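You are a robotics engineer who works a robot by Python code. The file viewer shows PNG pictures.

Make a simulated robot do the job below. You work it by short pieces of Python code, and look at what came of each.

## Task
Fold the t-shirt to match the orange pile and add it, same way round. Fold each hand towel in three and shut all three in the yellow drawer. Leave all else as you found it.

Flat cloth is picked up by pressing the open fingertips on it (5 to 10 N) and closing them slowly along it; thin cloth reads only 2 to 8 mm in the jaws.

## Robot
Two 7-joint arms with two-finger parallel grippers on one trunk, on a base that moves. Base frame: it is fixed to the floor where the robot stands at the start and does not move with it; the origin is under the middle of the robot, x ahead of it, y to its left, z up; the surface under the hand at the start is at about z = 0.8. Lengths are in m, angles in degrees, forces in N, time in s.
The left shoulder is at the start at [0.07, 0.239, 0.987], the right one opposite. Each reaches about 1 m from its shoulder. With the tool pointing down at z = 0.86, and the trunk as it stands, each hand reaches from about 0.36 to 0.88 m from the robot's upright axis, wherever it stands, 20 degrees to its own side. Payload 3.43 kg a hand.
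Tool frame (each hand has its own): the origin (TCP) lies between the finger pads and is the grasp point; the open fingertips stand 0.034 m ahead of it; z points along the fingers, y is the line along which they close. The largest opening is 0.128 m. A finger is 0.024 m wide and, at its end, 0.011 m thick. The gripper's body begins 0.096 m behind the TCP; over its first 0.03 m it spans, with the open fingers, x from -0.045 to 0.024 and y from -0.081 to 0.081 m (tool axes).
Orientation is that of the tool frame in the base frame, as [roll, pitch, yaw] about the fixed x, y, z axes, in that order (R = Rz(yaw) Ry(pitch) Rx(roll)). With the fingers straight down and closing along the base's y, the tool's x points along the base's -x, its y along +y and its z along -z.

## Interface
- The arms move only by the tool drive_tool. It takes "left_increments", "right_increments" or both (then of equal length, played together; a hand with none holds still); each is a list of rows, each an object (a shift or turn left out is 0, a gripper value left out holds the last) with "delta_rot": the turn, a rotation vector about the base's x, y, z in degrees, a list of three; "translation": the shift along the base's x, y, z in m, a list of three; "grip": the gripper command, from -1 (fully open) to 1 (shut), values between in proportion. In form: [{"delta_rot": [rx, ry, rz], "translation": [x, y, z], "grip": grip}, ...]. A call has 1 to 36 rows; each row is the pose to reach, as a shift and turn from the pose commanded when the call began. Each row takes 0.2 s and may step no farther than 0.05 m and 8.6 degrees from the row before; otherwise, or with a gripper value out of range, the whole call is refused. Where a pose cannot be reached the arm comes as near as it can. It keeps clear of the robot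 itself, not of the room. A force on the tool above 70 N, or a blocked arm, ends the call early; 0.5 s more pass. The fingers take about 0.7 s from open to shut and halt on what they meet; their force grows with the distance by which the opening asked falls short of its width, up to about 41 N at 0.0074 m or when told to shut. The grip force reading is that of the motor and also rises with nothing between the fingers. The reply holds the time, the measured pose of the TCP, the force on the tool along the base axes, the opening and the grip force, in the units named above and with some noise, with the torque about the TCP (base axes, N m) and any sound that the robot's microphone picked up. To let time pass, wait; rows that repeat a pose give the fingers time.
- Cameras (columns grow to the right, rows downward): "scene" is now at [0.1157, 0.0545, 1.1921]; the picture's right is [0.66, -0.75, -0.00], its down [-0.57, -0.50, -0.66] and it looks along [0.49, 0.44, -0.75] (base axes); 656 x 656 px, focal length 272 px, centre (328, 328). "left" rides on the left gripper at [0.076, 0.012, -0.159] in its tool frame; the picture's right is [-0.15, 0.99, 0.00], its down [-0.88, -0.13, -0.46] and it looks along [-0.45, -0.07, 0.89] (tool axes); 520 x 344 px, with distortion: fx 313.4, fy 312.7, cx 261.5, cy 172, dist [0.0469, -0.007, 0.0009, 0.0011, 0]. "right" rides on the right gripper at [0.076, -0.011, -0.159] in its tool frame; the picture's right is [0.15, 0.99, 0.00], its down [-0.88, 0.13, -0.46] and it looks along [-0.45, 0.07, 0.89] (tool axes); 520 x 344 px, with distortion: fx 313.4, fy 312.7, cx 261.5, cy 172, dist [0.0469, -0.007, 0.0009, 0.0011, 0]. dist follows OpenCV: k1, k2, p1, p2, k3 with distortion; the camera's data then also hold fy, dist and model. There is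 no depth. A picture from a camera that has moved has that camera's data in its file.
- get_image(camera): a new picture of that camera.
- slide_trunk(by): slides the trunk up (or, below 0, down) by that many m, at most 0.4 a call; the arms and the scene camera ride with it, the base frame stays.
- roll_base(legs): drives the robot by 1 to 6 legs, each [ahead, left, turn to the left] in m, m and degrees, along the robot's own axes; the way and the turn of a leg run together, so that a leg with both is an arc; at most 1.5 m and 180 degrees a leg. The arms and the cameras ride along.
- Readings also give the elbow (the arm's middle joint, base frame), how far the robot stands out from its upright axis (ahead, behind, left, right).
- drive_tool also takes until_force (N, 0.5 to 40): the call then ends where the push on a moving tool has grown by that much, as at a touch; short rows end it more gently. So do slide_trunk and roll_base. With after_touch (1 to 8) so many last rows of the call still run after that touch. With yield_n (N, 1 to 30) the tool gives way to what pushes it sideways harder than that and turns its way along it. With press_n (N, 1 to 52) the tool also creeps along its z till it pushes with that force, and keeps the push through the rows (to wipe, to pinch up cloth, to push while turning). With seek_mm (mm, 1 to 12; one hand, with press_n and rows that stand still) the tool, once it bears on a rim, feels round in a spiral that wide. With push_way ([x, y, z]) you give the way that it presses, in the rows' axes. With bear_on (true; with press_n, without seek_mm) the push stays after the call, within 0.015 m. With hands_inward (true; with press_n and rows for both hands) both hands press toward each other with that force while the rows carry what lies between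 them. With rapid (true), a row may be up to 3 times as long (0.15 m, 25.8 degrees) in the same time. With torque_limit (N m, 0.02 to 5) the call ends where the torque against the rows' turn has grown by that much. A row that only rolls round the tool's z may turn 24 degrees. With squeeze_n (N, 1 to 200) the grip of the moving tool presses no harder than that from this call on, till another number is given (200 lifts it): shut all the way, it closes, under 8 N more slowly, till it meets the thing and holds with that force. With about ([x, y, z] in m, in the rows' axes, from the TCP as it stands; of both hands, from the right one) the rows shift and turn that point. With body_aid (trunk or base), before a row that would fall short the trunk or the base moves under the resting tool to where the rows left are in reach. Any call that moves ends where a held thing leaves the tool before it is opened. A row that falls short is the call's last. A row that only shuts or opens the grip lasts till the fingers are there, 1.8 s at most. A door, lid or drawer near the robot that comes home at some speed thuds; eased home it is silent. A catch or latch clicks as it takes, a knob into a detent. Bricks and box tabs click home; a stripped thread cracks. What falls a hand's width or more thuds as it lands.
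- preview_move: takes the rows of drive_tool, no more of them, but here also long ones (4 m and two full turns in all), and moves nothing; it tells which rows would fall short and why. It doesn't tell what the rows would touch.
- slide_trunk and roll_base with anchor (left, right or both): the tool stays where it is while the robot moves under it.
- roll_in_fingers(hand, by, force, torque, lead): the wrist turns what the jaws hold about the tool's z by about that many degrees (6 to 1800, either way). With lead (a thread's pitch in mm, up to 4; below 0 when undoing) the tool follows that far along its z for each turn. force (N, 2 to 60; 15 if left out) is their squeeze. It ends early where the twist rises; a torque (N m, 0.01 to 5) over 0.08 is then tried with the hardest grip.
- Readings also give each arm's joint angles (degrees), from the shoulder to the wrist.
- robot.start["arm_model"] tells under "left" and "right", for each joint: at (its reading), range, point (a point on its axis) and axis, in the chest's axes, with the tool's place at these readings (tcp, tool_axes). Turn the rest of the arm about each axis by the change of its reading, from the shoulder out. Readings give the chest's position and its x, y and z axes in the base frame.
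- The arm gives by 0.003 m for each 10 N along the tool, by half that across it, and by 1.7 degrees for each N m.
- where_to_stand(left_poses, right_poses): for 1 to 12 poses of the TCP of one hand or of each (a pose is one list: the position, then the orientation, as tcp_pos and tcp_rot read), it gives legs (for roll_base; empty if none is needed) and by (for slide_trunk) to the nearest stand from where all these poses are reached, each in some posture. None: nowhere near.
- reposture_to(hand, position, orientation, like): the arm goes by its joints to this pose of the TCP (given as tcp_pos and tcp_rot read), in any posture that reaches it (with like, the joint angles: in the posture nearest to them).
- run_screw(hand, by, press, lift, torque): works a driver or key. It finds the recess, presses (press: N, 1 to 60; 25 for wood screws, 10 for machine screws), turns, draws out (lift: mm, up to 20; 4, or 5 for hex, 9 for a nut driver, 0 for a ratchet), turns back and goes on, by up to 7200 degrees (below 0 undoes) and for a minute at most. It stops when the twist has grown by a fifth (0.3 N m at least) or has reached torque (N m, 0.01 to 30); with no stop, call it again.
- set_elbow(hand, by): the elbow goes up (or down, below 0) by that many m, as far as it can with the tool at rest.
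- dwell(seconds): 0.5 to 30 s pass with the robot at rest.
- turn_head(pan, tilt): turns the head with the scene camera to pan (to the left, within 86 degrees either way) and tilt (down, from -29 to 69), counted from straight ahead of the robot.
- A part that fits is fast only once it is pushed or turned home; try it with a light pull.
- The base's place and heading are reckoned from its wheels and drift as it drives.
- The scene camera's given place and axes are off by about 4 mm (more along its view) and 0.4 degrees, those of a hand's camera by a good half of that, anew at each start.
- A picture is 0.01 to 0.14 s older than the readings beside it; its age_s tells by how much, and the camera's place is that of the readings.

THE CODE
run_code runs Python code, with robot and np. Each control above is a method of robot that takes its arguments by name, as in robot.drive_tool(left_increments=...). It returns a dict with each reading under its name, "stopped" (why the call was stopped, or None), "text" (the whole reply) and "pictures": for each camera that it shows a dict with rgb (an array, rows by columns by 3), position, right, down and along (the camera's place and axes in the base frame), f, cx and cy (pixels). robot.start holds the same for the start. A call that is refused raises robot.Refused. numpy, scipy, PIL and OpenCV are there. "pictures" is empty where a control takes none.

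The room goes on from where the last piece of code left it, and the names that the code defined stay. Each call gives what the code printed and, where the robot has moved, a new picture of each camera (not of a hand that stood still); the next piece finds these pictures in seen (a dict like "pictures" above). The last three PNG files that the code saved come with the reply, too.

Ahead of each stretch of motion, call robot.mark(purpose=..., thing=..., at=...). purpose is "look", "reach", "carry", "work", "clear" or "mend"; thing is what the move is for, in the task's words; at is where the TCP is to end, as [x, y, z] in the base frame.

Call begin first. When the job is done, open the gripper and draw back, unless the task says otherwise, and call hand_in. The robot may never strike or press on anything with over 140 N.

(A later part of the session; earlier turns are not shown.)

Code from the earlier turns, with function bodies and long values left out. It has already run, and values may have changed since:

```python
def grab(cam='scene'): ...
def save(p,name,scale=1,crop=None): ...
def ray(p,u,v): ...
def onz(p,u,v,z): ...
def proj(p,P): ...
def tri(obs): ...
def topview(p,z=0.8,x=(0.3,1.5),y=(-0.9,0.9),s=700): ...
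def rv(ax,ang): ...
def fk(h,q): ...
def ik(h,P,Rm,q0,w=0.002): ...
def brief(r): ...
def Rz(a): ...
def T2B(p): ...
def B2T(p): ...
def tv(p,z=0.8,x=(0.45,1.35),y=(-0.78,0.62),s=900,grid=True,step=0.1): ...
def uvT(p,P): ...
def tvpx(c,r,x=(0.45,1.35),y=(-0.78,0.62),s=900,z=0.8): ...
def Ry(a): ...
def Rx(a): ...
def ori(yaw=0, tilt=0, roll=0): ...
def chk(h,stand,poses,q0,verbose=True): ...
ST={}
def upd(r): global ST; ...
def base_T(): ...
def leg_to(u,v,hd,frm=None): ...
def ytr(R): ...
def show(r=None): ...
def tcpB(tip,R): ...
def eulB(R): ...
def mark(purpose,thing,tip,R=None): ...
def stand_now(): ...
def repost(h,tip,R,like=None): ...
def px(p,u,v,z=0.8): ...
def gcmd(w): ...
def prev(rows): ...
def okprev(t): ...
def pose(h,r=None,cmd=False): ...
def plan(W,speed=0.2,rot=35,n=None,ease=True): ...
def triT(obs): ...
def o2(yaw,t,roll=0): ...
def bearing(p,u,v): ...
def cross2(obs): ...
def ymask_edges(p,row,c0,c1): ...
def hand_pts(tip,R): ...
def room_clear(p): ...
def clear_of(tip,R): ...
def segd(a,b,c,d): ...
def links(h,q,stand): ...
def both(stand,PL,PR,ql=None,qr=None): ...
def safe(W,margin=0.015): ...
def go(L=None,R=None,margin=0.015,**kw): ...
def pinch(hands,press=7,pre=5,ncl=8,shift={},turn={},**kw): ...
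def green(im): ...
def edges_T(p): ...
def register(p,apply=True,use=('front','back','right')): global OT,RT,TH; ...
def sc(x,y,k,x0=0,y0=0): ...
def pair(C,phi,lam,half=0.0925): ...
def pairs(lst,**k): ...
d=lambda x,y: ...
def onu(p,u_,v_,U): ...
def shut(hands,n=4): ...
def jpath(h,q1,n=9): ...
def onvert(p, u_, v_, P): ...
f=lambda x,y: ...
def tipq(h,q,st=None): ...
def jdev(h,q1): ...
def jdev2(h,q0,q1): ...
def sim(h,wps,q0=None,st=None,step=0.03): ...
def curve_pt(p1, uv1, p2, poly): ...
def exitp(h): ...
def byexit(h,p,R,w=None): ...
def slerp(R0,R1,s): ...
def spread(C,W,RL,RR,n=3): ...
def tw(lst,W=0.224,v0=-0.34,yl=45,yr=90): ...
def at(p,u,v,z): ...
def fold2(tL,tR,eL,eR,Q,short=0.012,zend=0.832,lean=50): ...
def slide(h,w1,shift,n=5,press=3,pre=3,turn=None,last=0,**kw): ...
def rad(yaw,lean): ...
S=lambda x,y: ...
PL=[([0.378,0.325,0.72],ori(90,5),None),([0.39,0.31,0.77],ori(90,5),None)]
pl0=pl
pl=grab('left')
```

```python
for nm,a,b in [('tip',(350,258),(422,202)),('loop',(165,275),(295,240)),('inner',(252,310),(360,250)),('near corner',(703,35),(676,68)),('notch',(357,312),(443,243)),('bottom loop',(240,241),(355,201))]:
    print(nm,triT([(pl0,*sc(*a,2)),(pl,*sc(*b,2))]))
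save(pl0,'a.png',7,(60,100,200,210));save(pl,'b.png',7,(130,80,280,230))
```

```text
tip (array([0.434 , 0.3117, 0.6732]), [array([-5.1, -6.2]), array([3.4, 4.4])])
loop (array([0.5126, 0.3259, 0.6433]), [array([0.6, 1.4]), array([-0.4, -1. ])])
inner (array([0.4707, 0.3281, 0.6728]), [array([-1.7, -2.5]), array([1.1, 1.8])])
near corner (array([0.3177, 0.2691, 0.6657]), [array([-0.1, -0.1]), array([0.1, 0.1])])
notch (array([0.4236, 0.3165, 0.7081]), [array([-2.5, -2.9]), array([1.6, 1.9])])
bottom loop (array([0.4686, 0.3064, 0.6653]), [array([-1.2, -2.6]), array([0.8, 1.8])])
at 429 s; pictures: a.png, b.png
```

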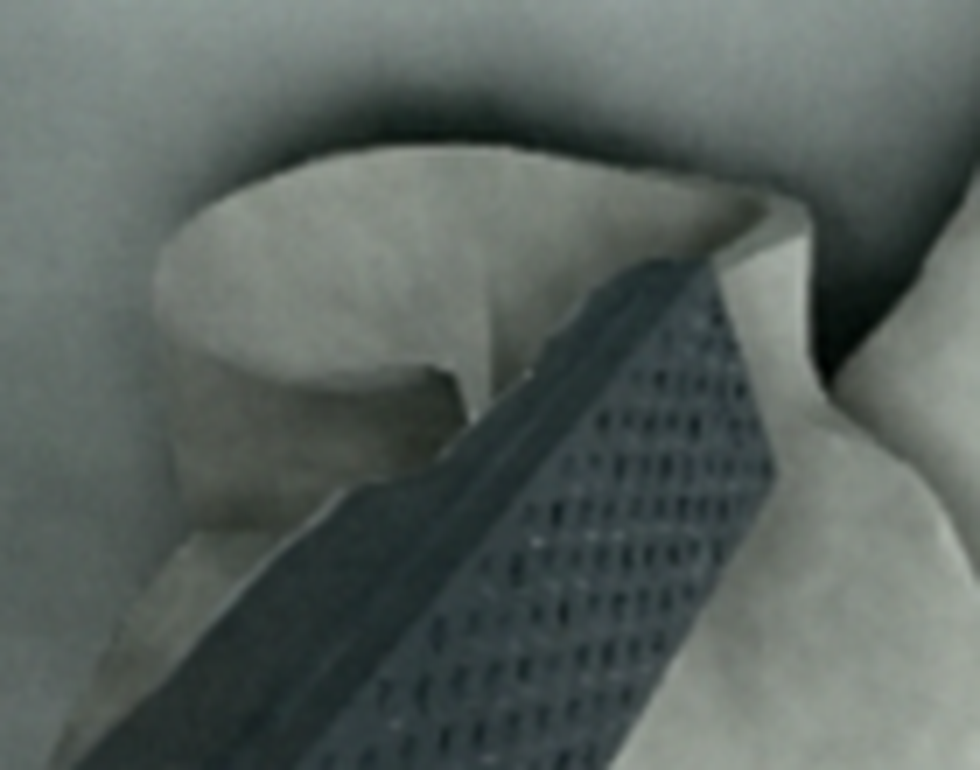

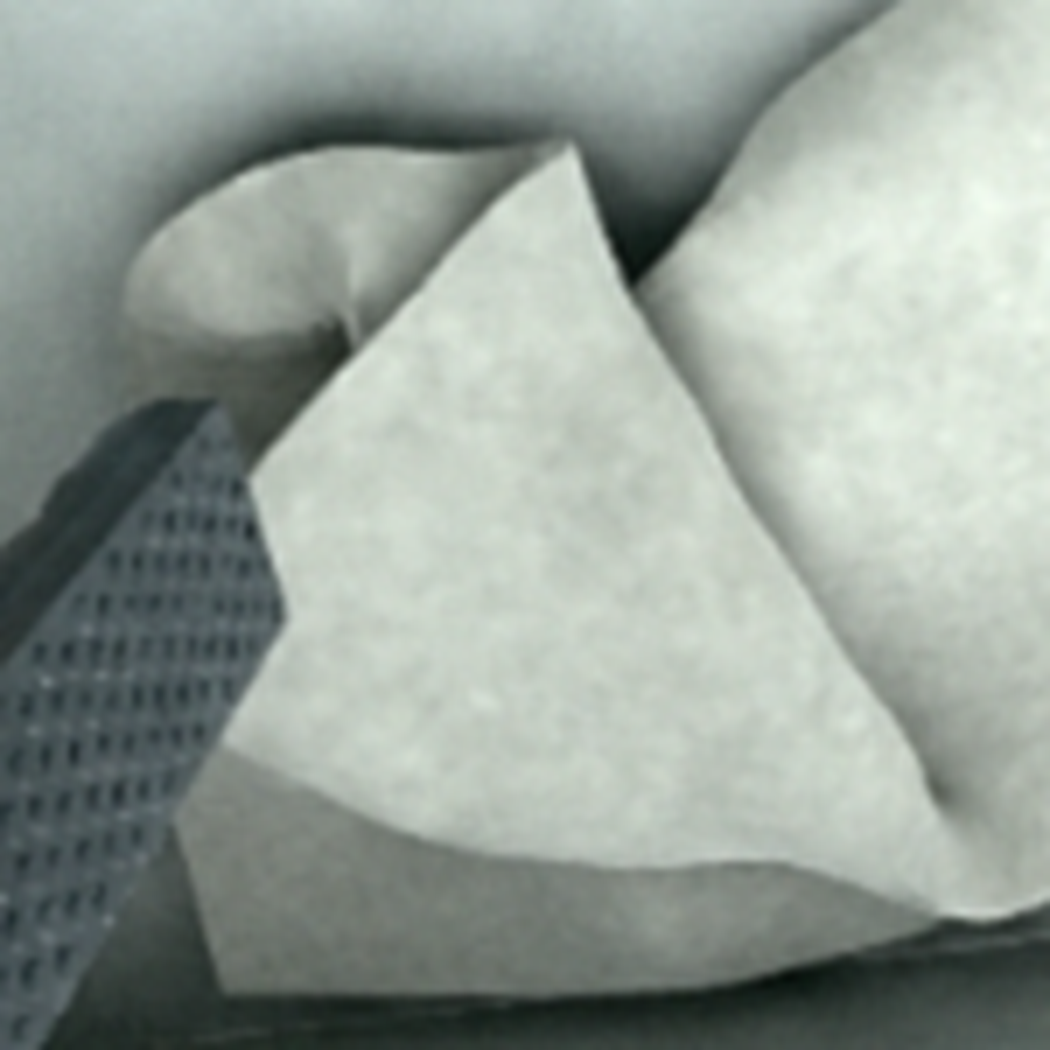

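```python
Rg=ori(95,0)
PL=[([0.44,0.322,0.72],Rg,0.056),([0.447,0.325,0.666],Rg,0.056)]
mark('mend','white hand towel',*PL[-1][:2])
r=go(L=PL,speed=[0.12,0.08],margin=0.005)
pl=grab('left');save(pl,'a.png',2)
```

```text
t=431.7 stop=None base=[ 0.288 -0.27   4.094] cz=1.323
  l tip=[0.447 0.325 0.667] ytr=[95.2  0.1 -0.3] F=[-0.  -0.2  1.4] w=0.0560 gf=0.2 q=[31, 84, -103, 103, 43, -26, 142] elb=[0.34 0.4  1.25]
  r tip=[ 0.78  -0.548  0.95 ] ytr=[ 72.9  16.7 -27.1] F=[-0.7  0.8 -1.8] w=0.0325 gf=0.1 q=[83, 74, -115, 143, 31, -62, 14] elb=[ 0.55 -0.89  1.29]
at 432 s; pictures: scene, left, a.png
```

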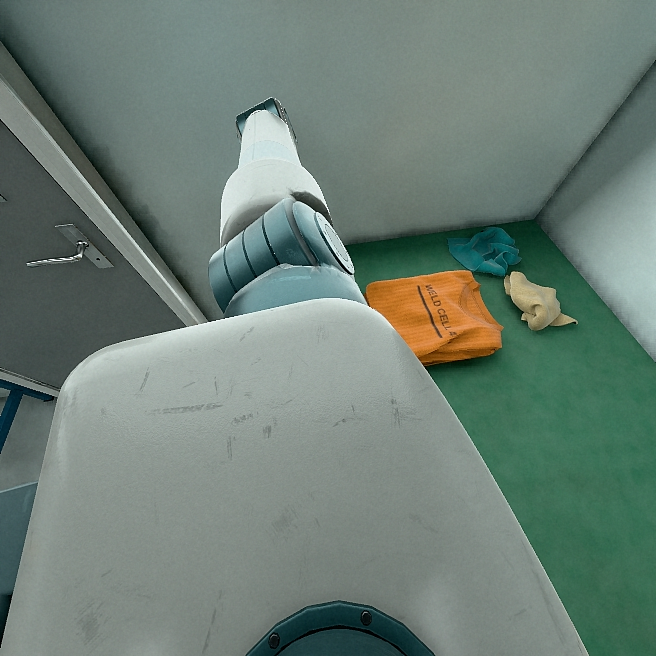

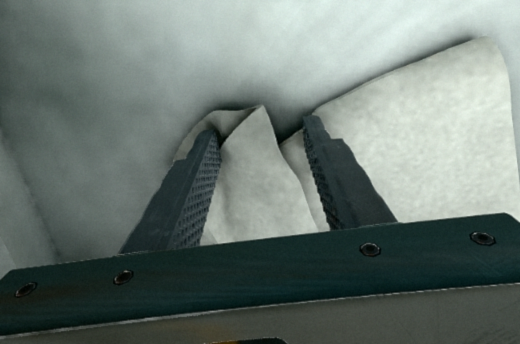

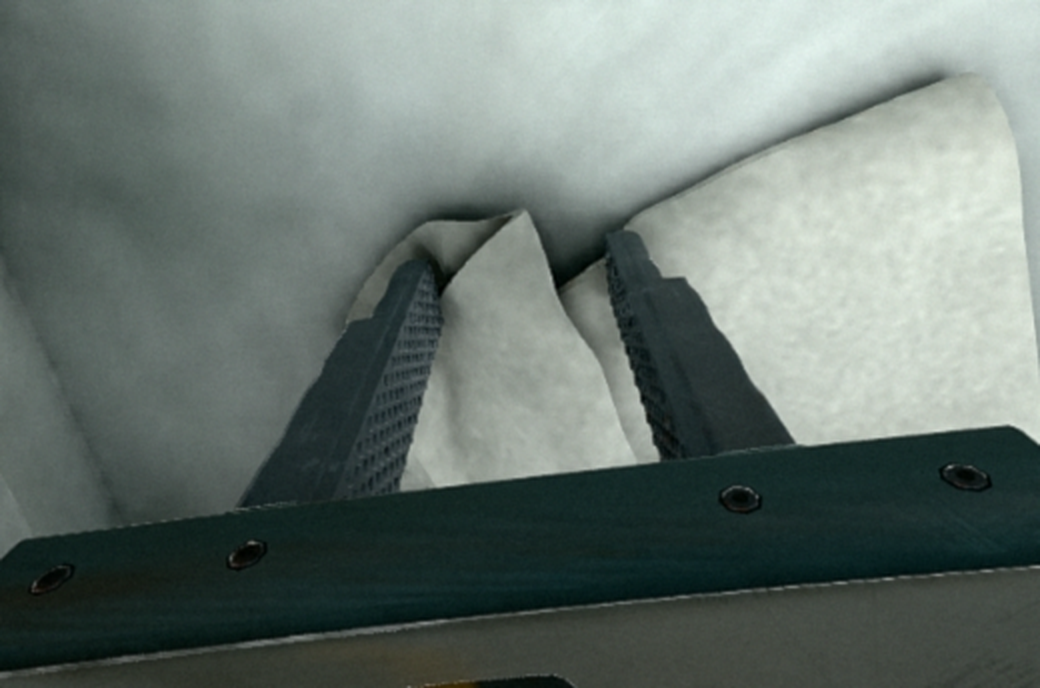

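```python
PL=[([0.443,0.325,0.668],Rg,0.03),([0.441,0.325,0.668],Rg,0.012),([0.441,0.325,0.668],Rg,0.0)]
r=go(L=PL,speed=0.02,hold=2,margin=0.005,ease=False)
PL=[([0.452,0.335,0.715],ori(95,0)@np.eye(3),None),([0.475,0.36,0.74],o2(92,15),None)]
mark('mend','white hand towel',[0.535,0.395,0.675],o2(90,30))
r=go(L=PL,speed=0.08,margin=0.005)
pl=grab('left');save(pl,'a.png',2)
```

```text
t=439.0 stop=None base=[ 0.288 -0.27   4.094] cz=1.323
  l tip=[0.441 0.325 0.667] ytr=[95.1 -0.  -0.1] F=[ 0.4 -0.3  1.2] w=0.0087 gf=16.9 q=[30, 84, -103, 104, 43, -25, 142] elb=[0.34 0.4  1.25]
  r tip=[ 0.78  -0.548  0.95 ] ytr=[ 72.9  16.7 -27.1] F=[-0.7  0.6 -1.7] w=0.0325 gf=0.1 q=[83, 74, -115, 143, 31, -62, 14] elb=[ 0.55 -0.89  1.29]
t=441.0 stop=None base=[ 0.288 -0.27   4.094] cz=1.323
  l tip=[0.474 0.36  0.739] ytr=[ 92.4  -0.6 -14.6] F=[-0.2 -0.7 -0.2] w=0.0084 gf=15.0 q=[36, 94, -108, 108, 15, -14, 162] elb=[0.3  0.4  1.32]
  r tip=[ 0.78  -0.548  0.95 ] ytr=[ 72.9  16.7 -27.1] F=[-0.6  0.9 -1.4] w=0.0325 gf=0.0 q=[83, 74, -115, 143, 31, -62, 14] elb=[ 0.55 -0.89  1.29]
at 441 s; pictures: scene, left, a.png
```

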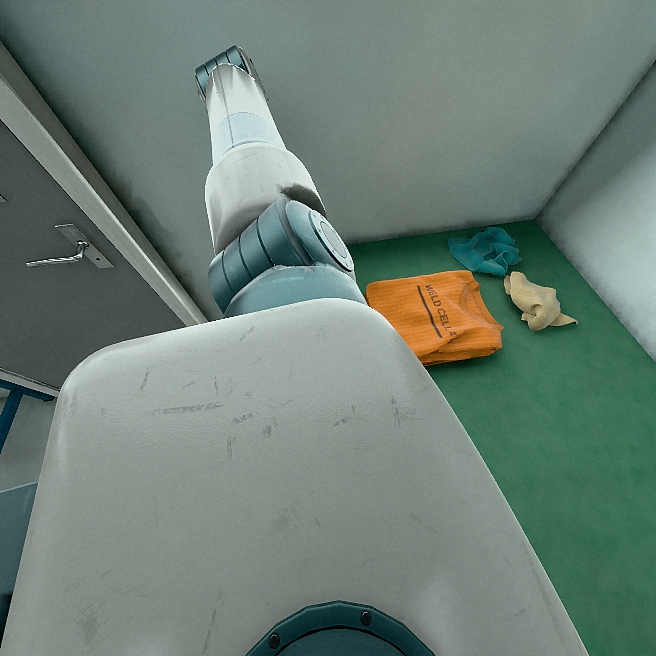

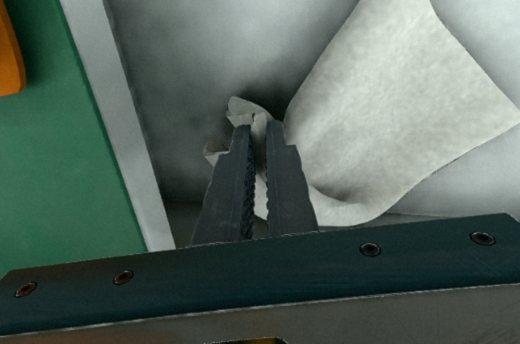

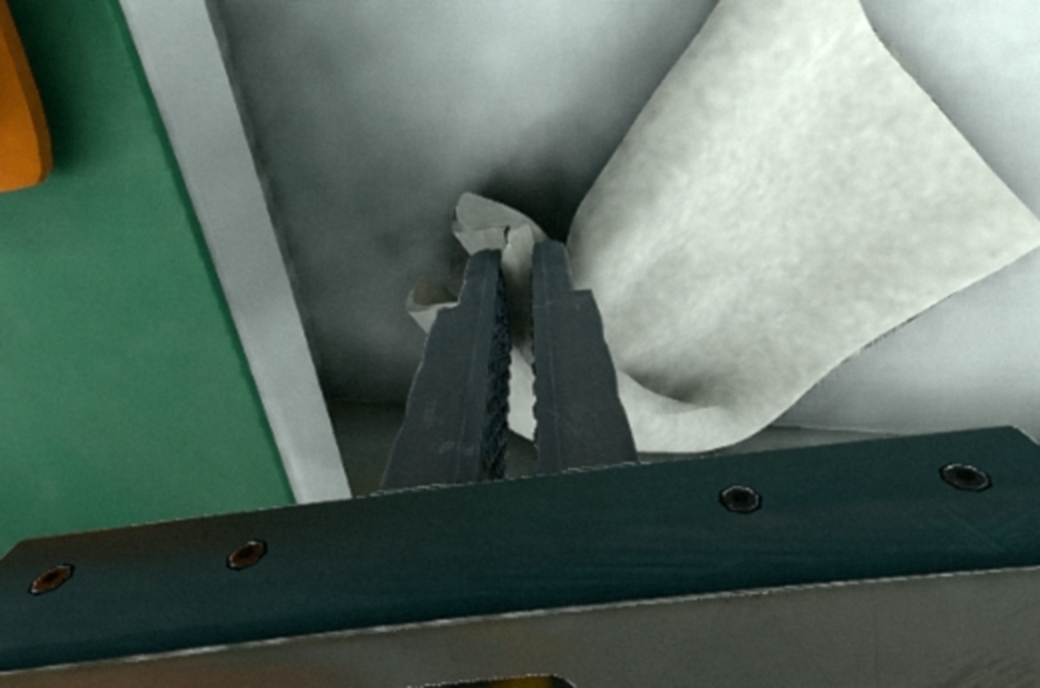

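```python
PL=[([0.492,0.34,0.745],o2(45,20),0.0),([0.535,0.325,0.70],o2(0,27),0.0),([0.548,0.32,0.68],o2(0,30),0.0)]
sim('left',PL)
for t,R_,_ in PL: print(clear_of(np.array(t),R_))
mark('mend','white hand towel',*PL[-1][:2])
r=go(L=PL,speed=0.06,margin=0.008)
pl=grab('left');save(pl,'l.png',2);save(tv(pl,0.66,(0.25,0.66),(0.15,0.5),1800,step=0.05),'a.png')
```

```text
l [0.49 0.34 0.74] [  35   94 -109  111  -12  -16  141] err 0.000 elb [0.3  0.4  1.32] max v 0.40
   l [0.54 0.32 0.7 ] [  34   85 -111  104  -39  -22  125] err 0.000 elb [0.33 0.4  1.26] max v 0.40
   l [0.55 0.32 0.68] [  31   81 -109  101  -48  -25  134] err 0.000 elb [0.35 0.39 1.24] max v 0.40
(np.float64(0.08459361264109619), 'table')
(np.float64(0.04210620351891204), 'table')
(np.float64(0.026697843052311022), 'table')
t=445.3 stop=None base=[ 0.288 -0.27   4.094] cz=1.323
  l tip=[0.548 0.32  0.681] ytr=[-0.3 30.1  0. ] F=[-0.5  0.   2.4] w=0.0072 gf=28.3 q=[34, 82, -113, 102, -48, -26, 134] elb=[0.35 0.4  1.24]
  r tip=[ 0.781 -0.548  0.95 ] ytr=[ 72.9  16.7 -27.1] F=[-0.7  0.6 -1.5] w=0.0325 gf=0.1 q=[83, 74, -115, 143, 31, -62, 14] elb=[ 0.55 -0.89  1.29]
at 445 s; pictures: scene, left, l.png, a.png
```

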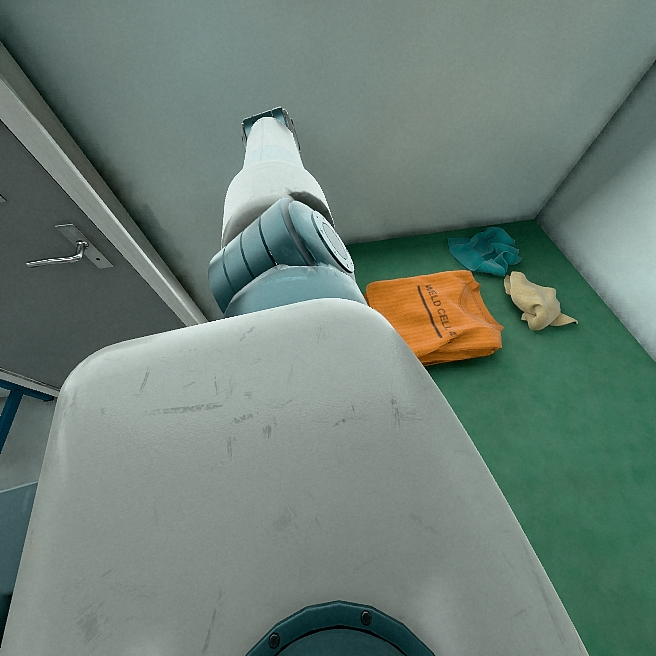

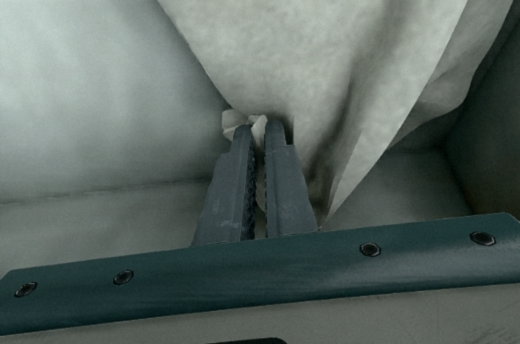

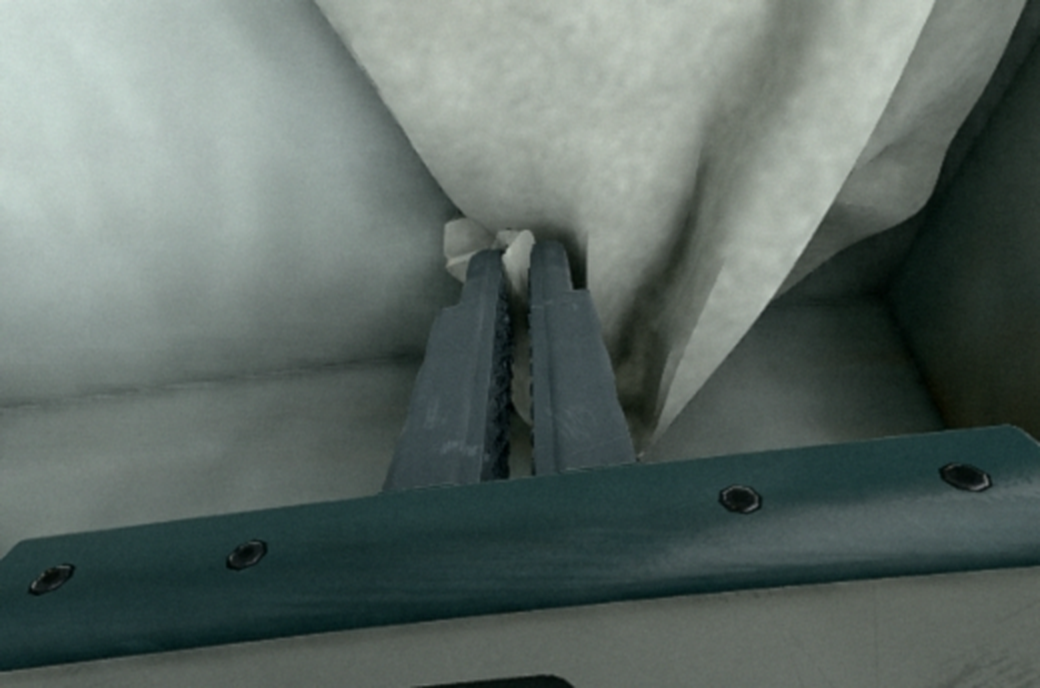

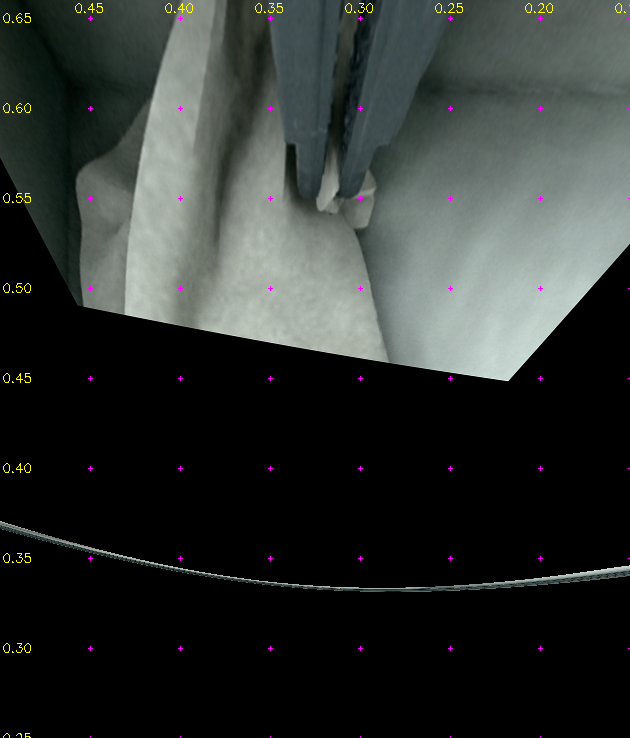

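```python
PL=[([0.545,0.325,0.678],o2(0,30),0.03),([0.538,0.345,0.678],o2(0,30),0.10),([0.49,0.335,0.72],o2(0,24),0.11),([0.42,0.32,0.79],o2(0,12),0.11)]
for t,R_,_ in PL: print(clear_of(np.array(t),R_))
mark('clear','white hand towel',*PL[-1][:2])
r=go(L=PL,speed=[0.03,0.03,0.08,0.12],margin=0.008)
pl=grab('left');save(pl,'l.png',2);save(tv(pl,0.66,(0.25,0.66),(0.15,0.5),1800,step=0.05),'a.png')
```

```text
(np.float64(0.02892700444122808), 'table')
(np.float64(0.035649188034880104), 'table')
(np.float64(0.08594270116971925), 'table')
(np.float64(0.11300000000000002), 'left wall')
t=449.1 stop=None base=[ 0.288 -0.27   4.094] cz=1.322
  l tip=[0.421 0.32  0.79 ] ytr=[ 0.1 12.  -0.2] F=[-0.  -0.2 -0.3] w=0.1090 gf=0.0 q=[20, 102, -98, 121, 2, -19, 82] elb=[0.28 0.4  1.37]
  r tip=[ 0.78  -0.548  0.95 ] ytr=[ 72.9  16.7 -27.1] F=[-0.9  0.8 -1.7] w=0.0325 gf=0.1 q=[83, 74, -115, 143, 31, -62, 14] elb=[ 0.55 -0.89  1.29]
at 449 s; pictures: scene, left, l.png, a.png
```

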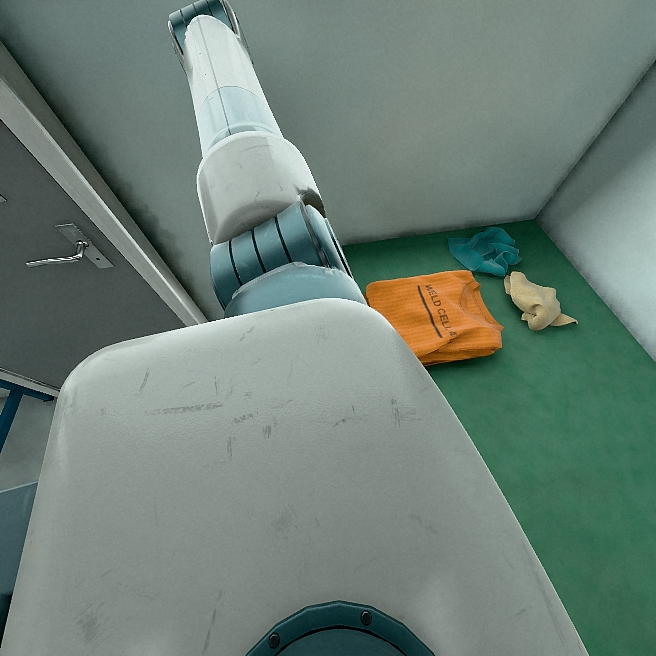

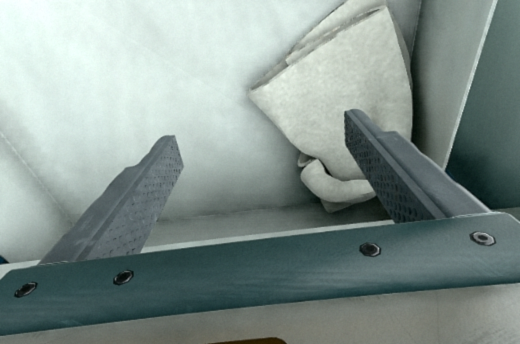

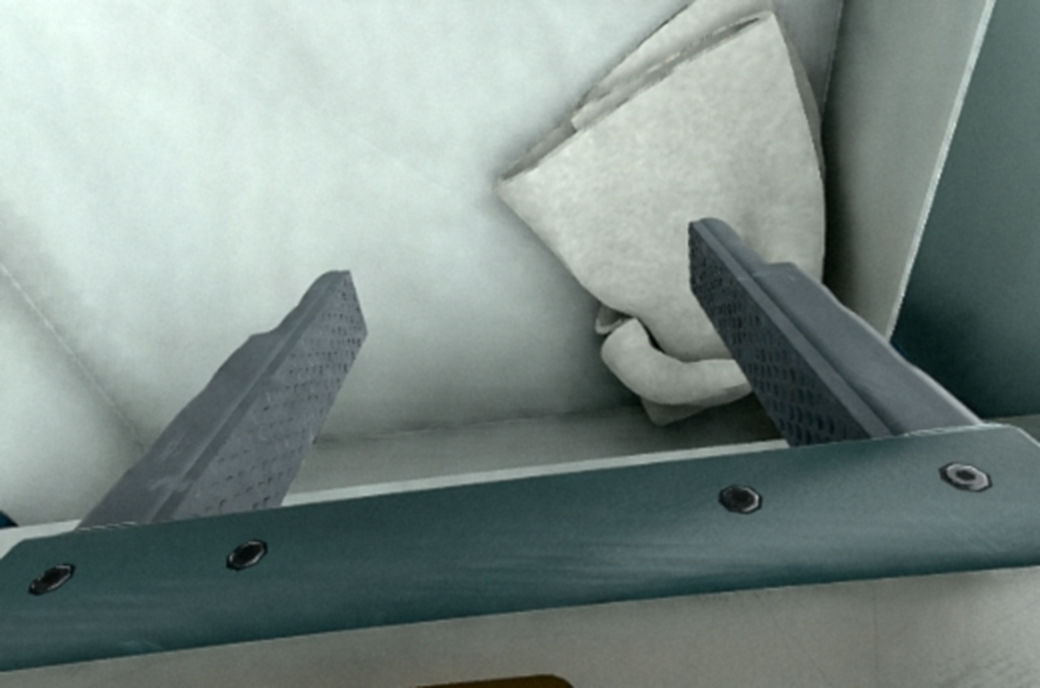

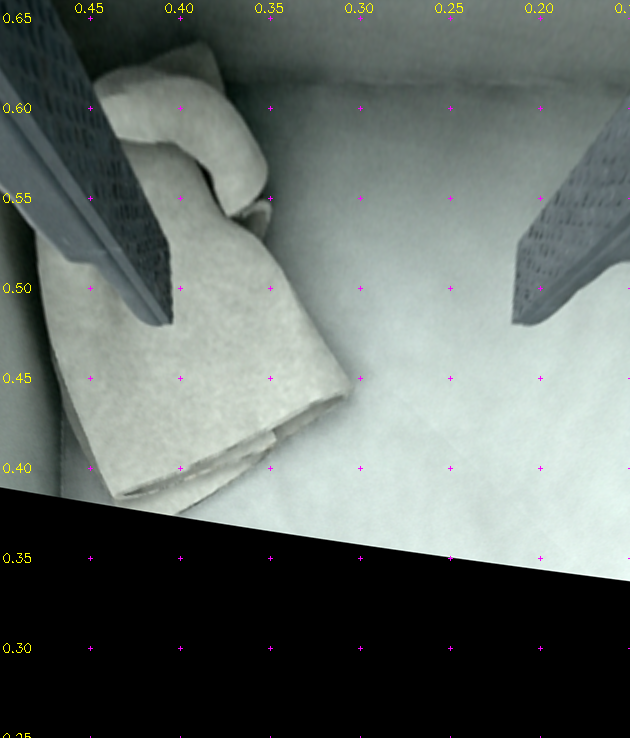

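```python
ax=np.array([np.cos(np.radians(23)),np.sin(np.radians(23)),0])
c=np.array([0.410,0.37,0.660])+0.008*ax
PL=[(c+[-0.005,-0.005,0.06],rad(23,10),0.066),(c,rad(23,10),0.066)]
sim('left',PL)
for t,R_,_ in PL: print(clear_of(np.array(t),R_))
mark('mend','white hand towel',*PL[-1][:2])
r=go(L=PL,speed=[0.12,0.08],rot=40)
pl=grab('left');save(pl,'l.png',2);save(tv(pl,0.66,(0.25,0.66),(0.15,0.5),1800,step=0.05),'a.png')
```

```text
l [0.41 0.37 0.72] [  2  93 -83 108   1 -18  18] err 0.000 elb [0.31 0.4  1.31] max v 0.40
   l [0.42 0.37 0.66] [  3  85 -83  99   1 -17  17] err 0.000 elb [0.31 0.4  1.26] max v 0.40
(np.float64(0.05713333836418957), 'left wall')
(np.float64(0.05213333836418957), 'left wall')
t=452.8 stop=None base=[ 0.288 -0.27   4.094] cz=1.323
  l tip=[0.416 0.373 0.662] ytr=[-67.   -0.    9.9] F=[-0.1 -0.8  5. ] w=0.0650 gf=0.0 q=[-1, 86, -79, 99, 1, -17, 16] elb=[0.31 0.4  1.26]
  r tip=[ 0.78  -0.548  0.95 ] ytr=[ 72.9  16.7 -27.1] F=[-0.9  0.8 -1.4] w=0.0325 gf=0.0 q=[83, 74, -115, 143, 31, -62, 14] elb=[ 0.55 -0.89  1.29]
at 453 s; pictures: scene, left, l.png, a.png
```

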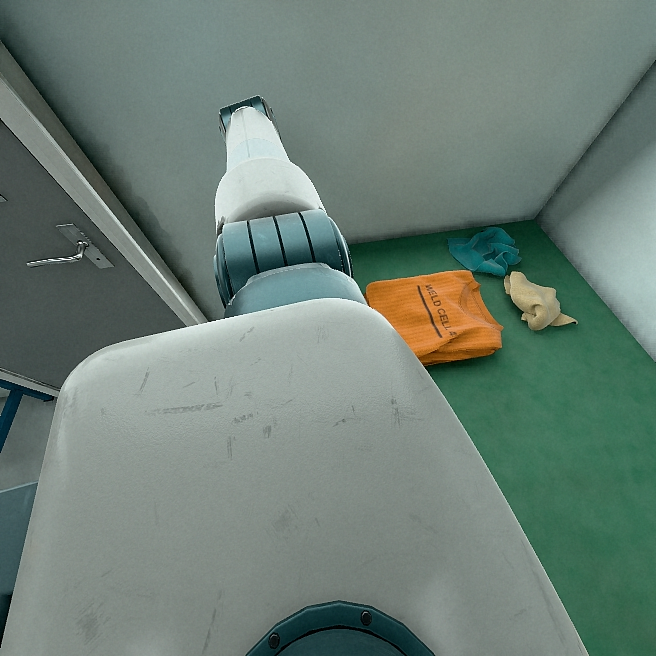

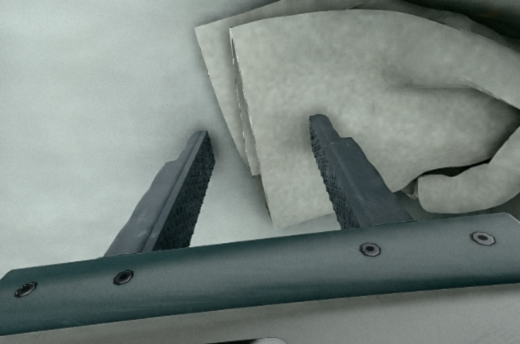

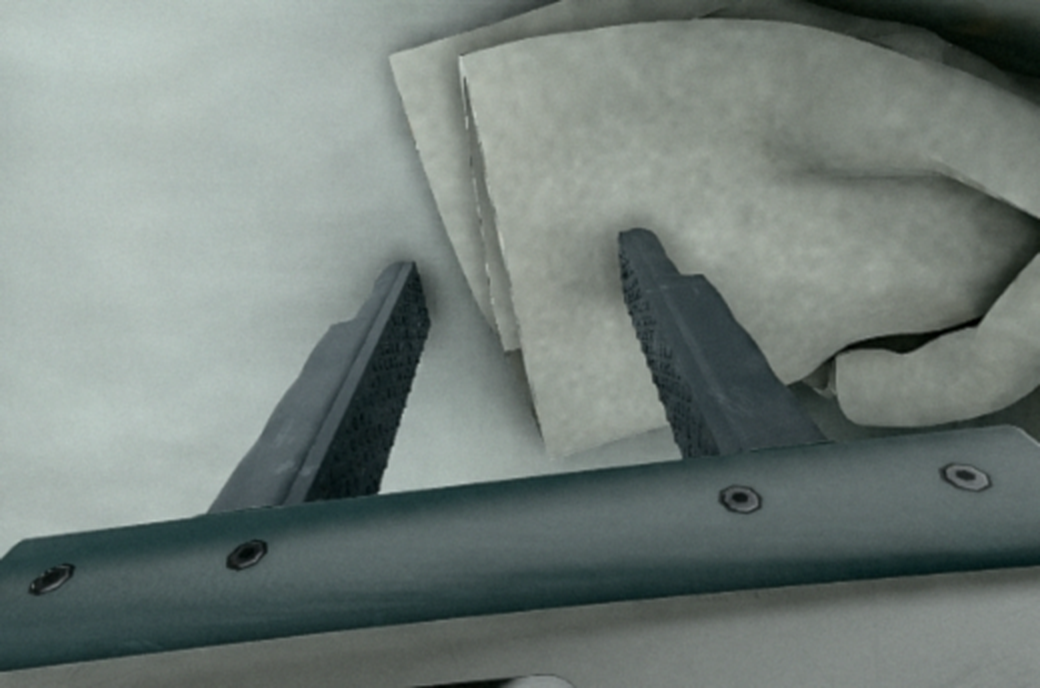

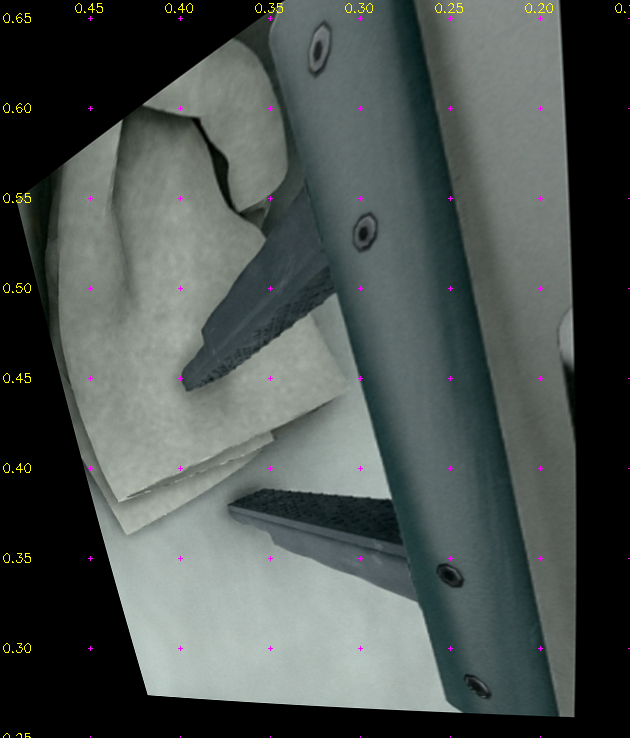

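```python
r=pinch(['left'],press=6,pre=2,ncl=8,shift={'left':0.02*ax})
pl=grab('left');save(pl,'a.png',1.5)
PL=[([0.42,0.355,0.74],rad(25,10),None),([0.42,0.34,0.85],rad(40,8),None),([0.43,0.36,0.95],rad(60,5),None)]
sim('left',PL)
```

```text
t=455.5 stop=None base=[ 0.288 -0.27   4.094] cz=1.323
  l tip=[0.434 0.381 0.662] ytr=[-67.1  -0.2   9.9] F=[-1.5 -1.2  5.9] w=0.0087 gf=39.0 q=[3, 85, -81, 98, 11, -16, 7] elb=[0.31 0.4  1.26]
  r tip=[ 0.78  -0.548  0.95 ] ytr=[ 72.9  16.7 -27.1] F=[-0.6  0.9 -1.4] w=0.0325 gf=0.1 q=[83, 74, -115, 143, 31, -62, 14] elb=[ 0.55 -0.89  1.29]
   l [0.42 0.36 0.74] [  3  95 -82 113   5 -21  17] err 0.000 elb [0.31 0.4  1.33] max v 0.40
   l [0.42 0.34 0.85] [  2 110 -77 128  20 -24  21] err 0.000 elb [0.31 0.39 1.44] max v 0.40
   l [0.43 0.36 0.95] [-10 127 -66 130  43 -11  27] err 0.000 elb [0.36 0.34 1.55] max v 0.38
at 456 s; pictures: scene, left, a.png
```

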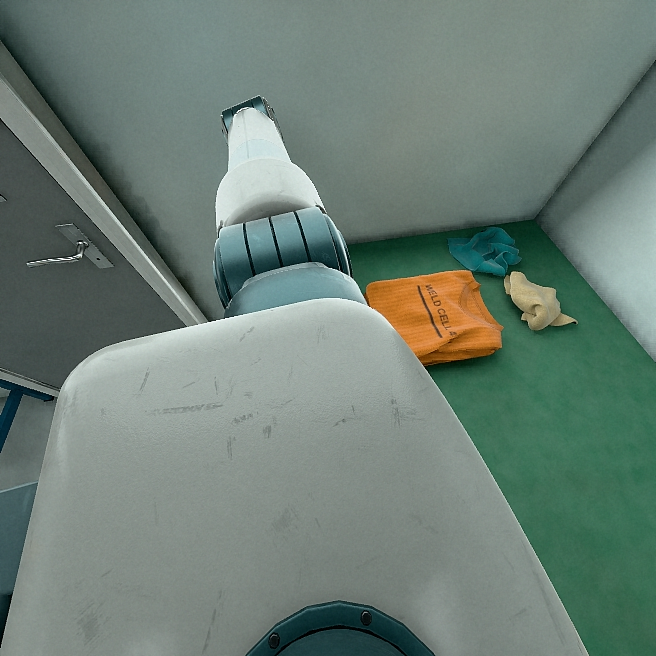

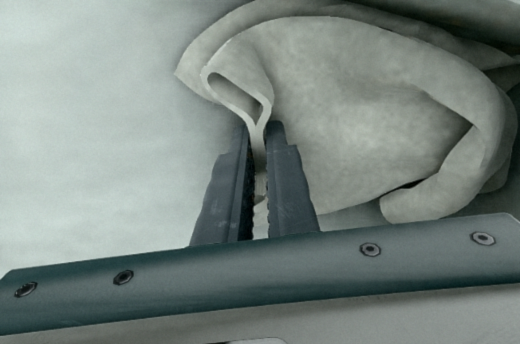

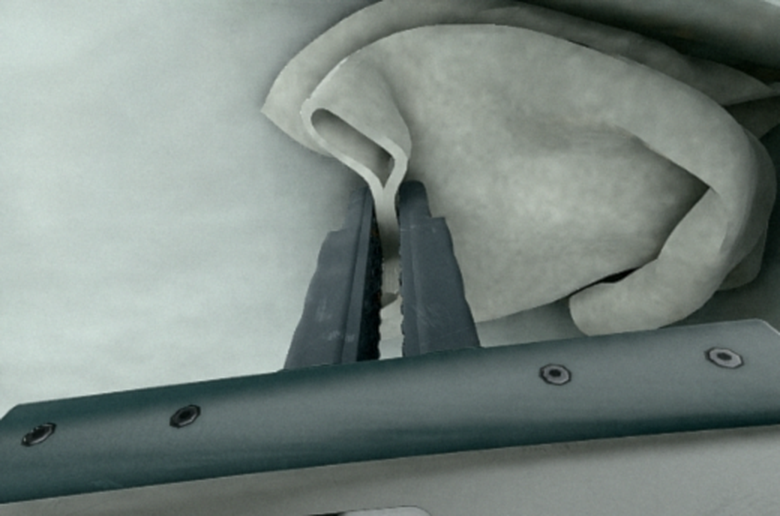

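```python
mark('mend','white hand towel',[0.42,0.35,0.95],rad(50,8))
r=go(L=[([0.42,0.36,0.74],rad(25,12),None),([0.41,0.34,0.85],rad(35,14),None)],speed=0.12)
r=upd(robot.set_elbow(hand='left',by=-0.08));show()
PL=[([0.42,0.35,0.95],rad(50,8),None)]
sim('left',PL)
pl=grab('left');save(pl,'a.png',2)
```

```text
t=458.0 stop=None base=[ 0.288 -0.27   4.094] cz=1.322
  l tip=[0.41  0.34  0.851] ytr=[-55.4   0.1  13.9] F=[-0.3  0.1 -0.4] w=0.0084 gf=38.2 q=[4, 110, -85, 130, -7, -28, 38] elb=[0.3  0.39 1.44]
  r tip=[ 0.78  -0.548  0.95 ] ytr=[ 72.9  16.7 -27.1] F=[-0.8  1.  -1.4] w=0.0325 gf=0.0 q=[83, 74, -115, 143, 31, -62, 14] elb=[ 0.55 -0.89  1.29]
t=461.5 stop=None base=[ 0.288 -0.27   4.094] cz=1.323
  l tip=[0.41  0.34  0.851] ytr=[-55.1   0.4  14. ] F=[ 0.3 -0.4  0.2] w=0.0084 gf=38.6 q=[72, 119, -127, 130, 39, -38, -24] elb=[0.13 0.35 1.36]
  r tip=[ 0.78  -0.548  0.95 ] ytr=[ 72.9  16.7 -27.1] F=[-0.8  0.8 -1.2] w=0.0325 gf=0.2 q=[83, 74, -115, 143, 31, -61, 14] elb=[ 0.55 -0.89  1.29]
   l [0.42 0.35 0.95] [  65  124 -102  134   68  -53  -26] err 0.000 elb [0.12 0.33 1.41] max v 0.34
at 462 s; pictures: scene, left, a.png
```

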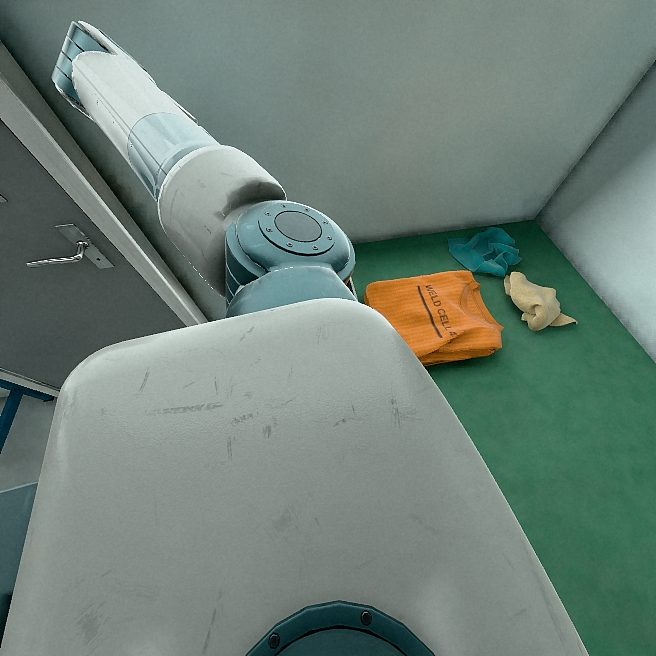

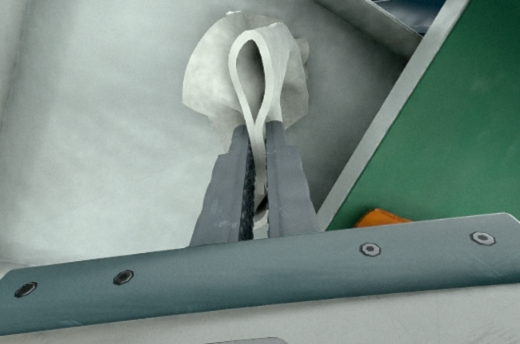

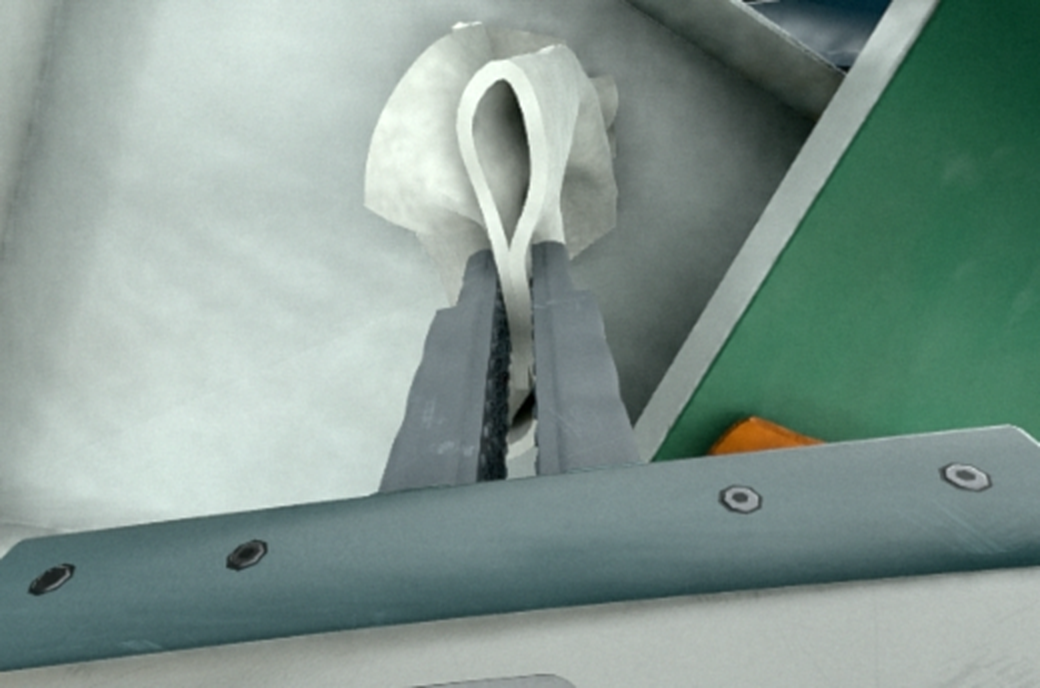

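```python
st=stand_now()
V={'a':[([0.43,0.35,0.97],rad(30,22)),([0.48,0.36,1.11],rad(20,48)),([0.56,0.33,1.25],rad(10,72)),([0.76,0.15,1.25],rad(0,68)),([0.88,-0.15,1.22],o2(-50,50)),([0.86,-0.44,1.16],o2(0,20)),([0.82,-0.46,1.05],o2(0,10,-10)),([0.81,-0.35,0.92],o2(0,5,-20)),([0.80,-0.2,0.83],o2(0,5,-30))],
 'b':[([0.43,0.35,0.97],o2(-40,22)),([0.48,0.36,1.11],o2(-20,48)),([0.56,0.33,1.25],o2(0,72)),([0.76,0.15,1.25],o2(0,68)),([0.88,-0.15,1.22],o2(0,50,-5)),([0.86,-0.44,1.16],o2(0,25,-15)),([0.82,-0.46,1.05],o2(0,10,-20)),([0.81,-0.35,0.92],o2(0,5,-25)),([0.80,-0.2,0.83],o2(0,5,-30))]}
for k,P in V.items():
    print(k);sim('left',P)
```

```text
a
   l [0.43 0.35 0.97] [  61  131 -106  139   49  -36  -35] err 0.000 elb [0.08 0.3  1.44] max v 0.34
   l [0.48 0.36 1.11] [ 57 145 -99 142  22 -10 -19] err 0.000 elb [0.04 0.22 1.5 ] max v 0.28
   l [0.56 0.33 1.25] [ -40  145  -92  142  -86 -113   97] err 0.004 elb [0.53 0.26 1.58] max v 0.26
   l [0.76 0.15 1.25] [ -4 145 -34 142 -56 -35  90] err 0.035 elb [0.37 0.24 1.66] max v 0.27
   l [ 0.88 -0.15  1.22] [-64 145  74 136  54 -76  53] err 0.044 elb [0.65 0.22 1.48] max v 0.23
   l [ 0.86 -0.44  1.16] [-64 145  72 128  79 -36  92] err 0.198 elb [0.65 0.22 1.48] max v 0.22
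   l [ 0.82 -0.46  1.05] [-64 145  61 130  79 -24  97] err 0.234 elb [0.66 0.22 1.47] max v 0.22
   l [ 0.81 -0.35  0.92] [-64 145  43 129  72 -15  97] err 0.227 elb [0.66 0.22 1.46] max v 0.22
   l [ 0.8  -0.2   0.83] [-64 145  25 125  52  -5 107] err 0.197 elb [0.65 0.23 1.46] max v 0.23
b
   l [0.43 0.35 0.97] [  58  131 -105  130   84  -25  -47] err 0.000 elb [0.09 0.3  1.45] max v 0.34
   l [0.48 0.36 1.11] [ 72 145 -98 130 126 -26 -67] err 0.000 elb [-0.    0.22  1.42] max v 0.28
   l [0.56 0.33 1.25] [ 95 145 -88 136 119 -28 -30] err 0.006 elb [-0.01  0.22  1.29] max v 0.22
   l [0.76 0.15 1.25] [ 10 128 -30 142 160  20 -41] err 0.034 elb [0.29 0.32 1.58] max v 0.32
   l [ 0.88 -0.15  1.22] [-40 145  23 138 162  35 -17] err 0.045 elb [0.57 0.23 1.58] max v 0.29
   l [ 0.86 -0.44  1.16] [-64 145  55 125 162   4   2] err 0.167 elb [0.66 0.22 1.47] max v 0.22
   l [ 0.82 -0.46  1.05] [-64 145  59 130  77 -20 100] err 0.225 elb [0.66 0.22 1.47] max v 0.22
   l [ 0.81 -0.35  0.92] [-64 145  42 129  71 -13  98] err 0.219 elb [0.66 0.22 1.46] max v 0.22
   l [ 0.8  -0.2   0.83] [-64 145  25 125  52  -5 107] err 0.195 elb [0.65 0.23 1.46] max v 0.23
at 462 s; pictures: none, as the robot has not moved
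```

```python
def cs(P,cz=None):
    s=stand_now()
    if cz: s=(s[0],s[1],s[2],cz)
    q0=chk('left',s,[pose('left')],ST['left_joint angles'],False)[-1][0]
    sim('left',P,q0,s);print('   clear',np.round([clear_of(np.array(p[0]),p[1])[0] for p in P],2))
V={'c':[([0.43,0.30,0.97],o2(-30,5,-20)),([0.46,0.21,1.10],o2(-10,0,-50)),([0.52,0.13,1.20],o2(0,0,-72)),([0.68,-0.02,1.21],o2(0,5,-72)),([0.82,-0.25,1.2],o2(0,10,-65)),([0.83,-0.46,1.12],o2(0,10,-55)),([0.82,-0.44,1.02],o2(0,10,-45)),([0.81,-0.35,0.92],o2(0,5,-40)),([0.80,-0.2,0.83],o2(0,5,-35))]}
for cz in (None,1.45):
  for k,P in V.items():
    print(k,cz);cs(P,cz)
```

```text
c None
   l [0.43 0.3  0.97] [ 66 122 -99 122 110 -57 -46] err 0.000 elb [0.12 0.34 1.4 ] max v 0.35
   l [0.46 0.21 1.1 ] [ 65 118 -87 117 143 -80 -30] err 0.000 elb [0.15 0.35 1.4 ] max v 0.35
   l [0.52 0.13 1.2 ] [ 76 111 -88 118 162 -83 -10] err 0.000 elb [0.19 0.38 1.35] max v 0.38
   l [ 0.68 -0.02  1.21] [ 79  87 -84 126 156 -51   9] err 0.000 elb [0.36 0.4  1.32] max v 0.40
   l [ 0.82 -0.25  1.2 ] [  99   48 -104  122  122  -18   52] err 0.000 elb [0.62 0.29 1.37] max v 0.40
   l [ 0.83 -0.46  1.12] [ 118    2 -134  110  132   12   65] err 0.000 elb [ 0.72 -0.    1.51] max v 0.26
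   l [ 0.82 -0.44  1.02] [ 117   -7 -144  109  137   16   62] err 0.000 elb [ 0.73 -0.07  1.49] max v -0.02
   l [ 0.81 -0.35  0.92] [ 104    4 -145  107  138    8   44] err 0.000 elb [0.76 0.02 1.4 ] max v 0.02
   l [ 0.8  -0.2   0.83] [  92   24 -145  105  162    1   -3] err 0.002 elb [0.73 0.16 1.32] max v 0.16
   clear [0.07 0.05 0.08 0.23 0.38 0.33 0.25 0.17 0.09]
c 1.45
   l [0.43 0.3  0.97] [  50  108 -108  113  113  -32  -54] err 0.000 elb [0.22 0.38 1.51] max v 0.40
   l [0.46 0.21 1.1 ] [ 55 108 -99 111 143 -64 -46] err 0.000 elb [0.22 0.38 1.51] max v 0.38
   l [0.52 0.13 1.2 ] [ 58 103 -95 113 161 -73 -33] err 0.000 elb [0.25 0.39 1.48] max v 0.39
   l [ 0.68 -0.02  1.21] [ 63  83 -88 121 157 -46 -11] err 0.000 elb [0.38 0.4  1.41] max v 0.40
   l [ 0.82 -0.25  1.2 ] [  88   45 -112  118  133   -9   27] err 0.000 elb [0.64 0.28 1.43] max v 0.39
   l [ 0.83 -0.46  1.12] [  99    4 -132  104  149   14   34] err 0.000 elb [0.76 0.01 1.5 ] max v 0.25
   l [ 0.82 -0.44  1.02] [  97   -5 -143  100  153   17   33] err 0.000 elb [ 0.76 -0.05  1.48] max v -0.01
   l [ 0.81 -0.35  0.92] [  86    5 -143   94  143    7   28] err 0.000 elb [0.76 0.02 1.4 ] max v 0.02
   l [ 0.8  -0.2   0.83] [  76   21 -141   89  132    0   20] err 0.000 elb [0.72 0.13 1.33] max v 0.13
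   clear [0.07 0.05 0.08 0.23 0.38 0.33 0.25 0.17 0.09]
at 462 s; pictures: none, as the robot has not moved
```

```python
PL=[([0.43,0.30,0.97],o2(-30,5,-20),None),([0.455,0.22,1.11],o2(-10,0,-50),None),([0.52,0.14,1.225],o2(0,0,-72),None),([0.68,-0.02,1.235],o2(0,12,-70),None),([0.86,-0.25,1.22],o2(0,35,-50),None)]
cs(PL)
mark('mend','white hand towel',*PL[-1][:2])
r=go(L=PL,speed=0.2,rot=40)
r=upd(robot.turn_head(pan=5,tilt=40))
ps=grab('scene');pl=grab('left');pr=grab('right')
save(ps,'a.png',3.5,(220,170,470,450));save(pl,'l.png',1.5)
```

```text
l [0.43 0.3  0.97] [ 66 122 -99 122 110 -57 -46] err 0.000 elb [0.12 0.34 1.4 ] max v 0.35
   l [0.46 0.22 1.11] [ 65 119 -86 115 143 -82 -31] err 0.000 elb [0.15 0.35 1.4 ] max v 0.35
   l [0.52 0.14 1.23] [ 84 111 -89 117 162 -87  -4] err 0.000 elb [0.18 0.37 1.34] max v 0.37
   l [ 0.68 -0.02  1.24] [ 85  91 -85 131 152 -44  17] err 0.000 elb [0.33 0.4  1.32] max v 0.40
   l [ 0.86 -0.25  1.22] [ 92  41 -85 133  51 -52 120] err 0.000 elb [0.66 0.25 1.34] max v 0.40
   clear [0.07 0.04 0.07 0.23 0.43]
t=469.3 stop=None base=[ 0.288 -0.27   4.094] cz=1.323
  l tip=[ 0.86 -0.25  1.22] ytr=[  0.2  34.8 -50.1] F=[-0.3  0.6 -0.5] w=0.0084 gf=38.2 q=[89, 40, -81, 134, 52, -55, 118] elb=[0.66 0.25 1.32]
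  r tip=[ 0.78  -0.549  0.95 ] ytr=[ 72.9  16.7 -27.1] F=[-0.5  0.8 -1.9] w=0.0325 gf=0.0 q=[83, 74, -115, 144, 31, -62, 14] elb=[ 0.55 -0.9   1.29]
at 473 s; pictures: scene, left, a.png, l.png
```

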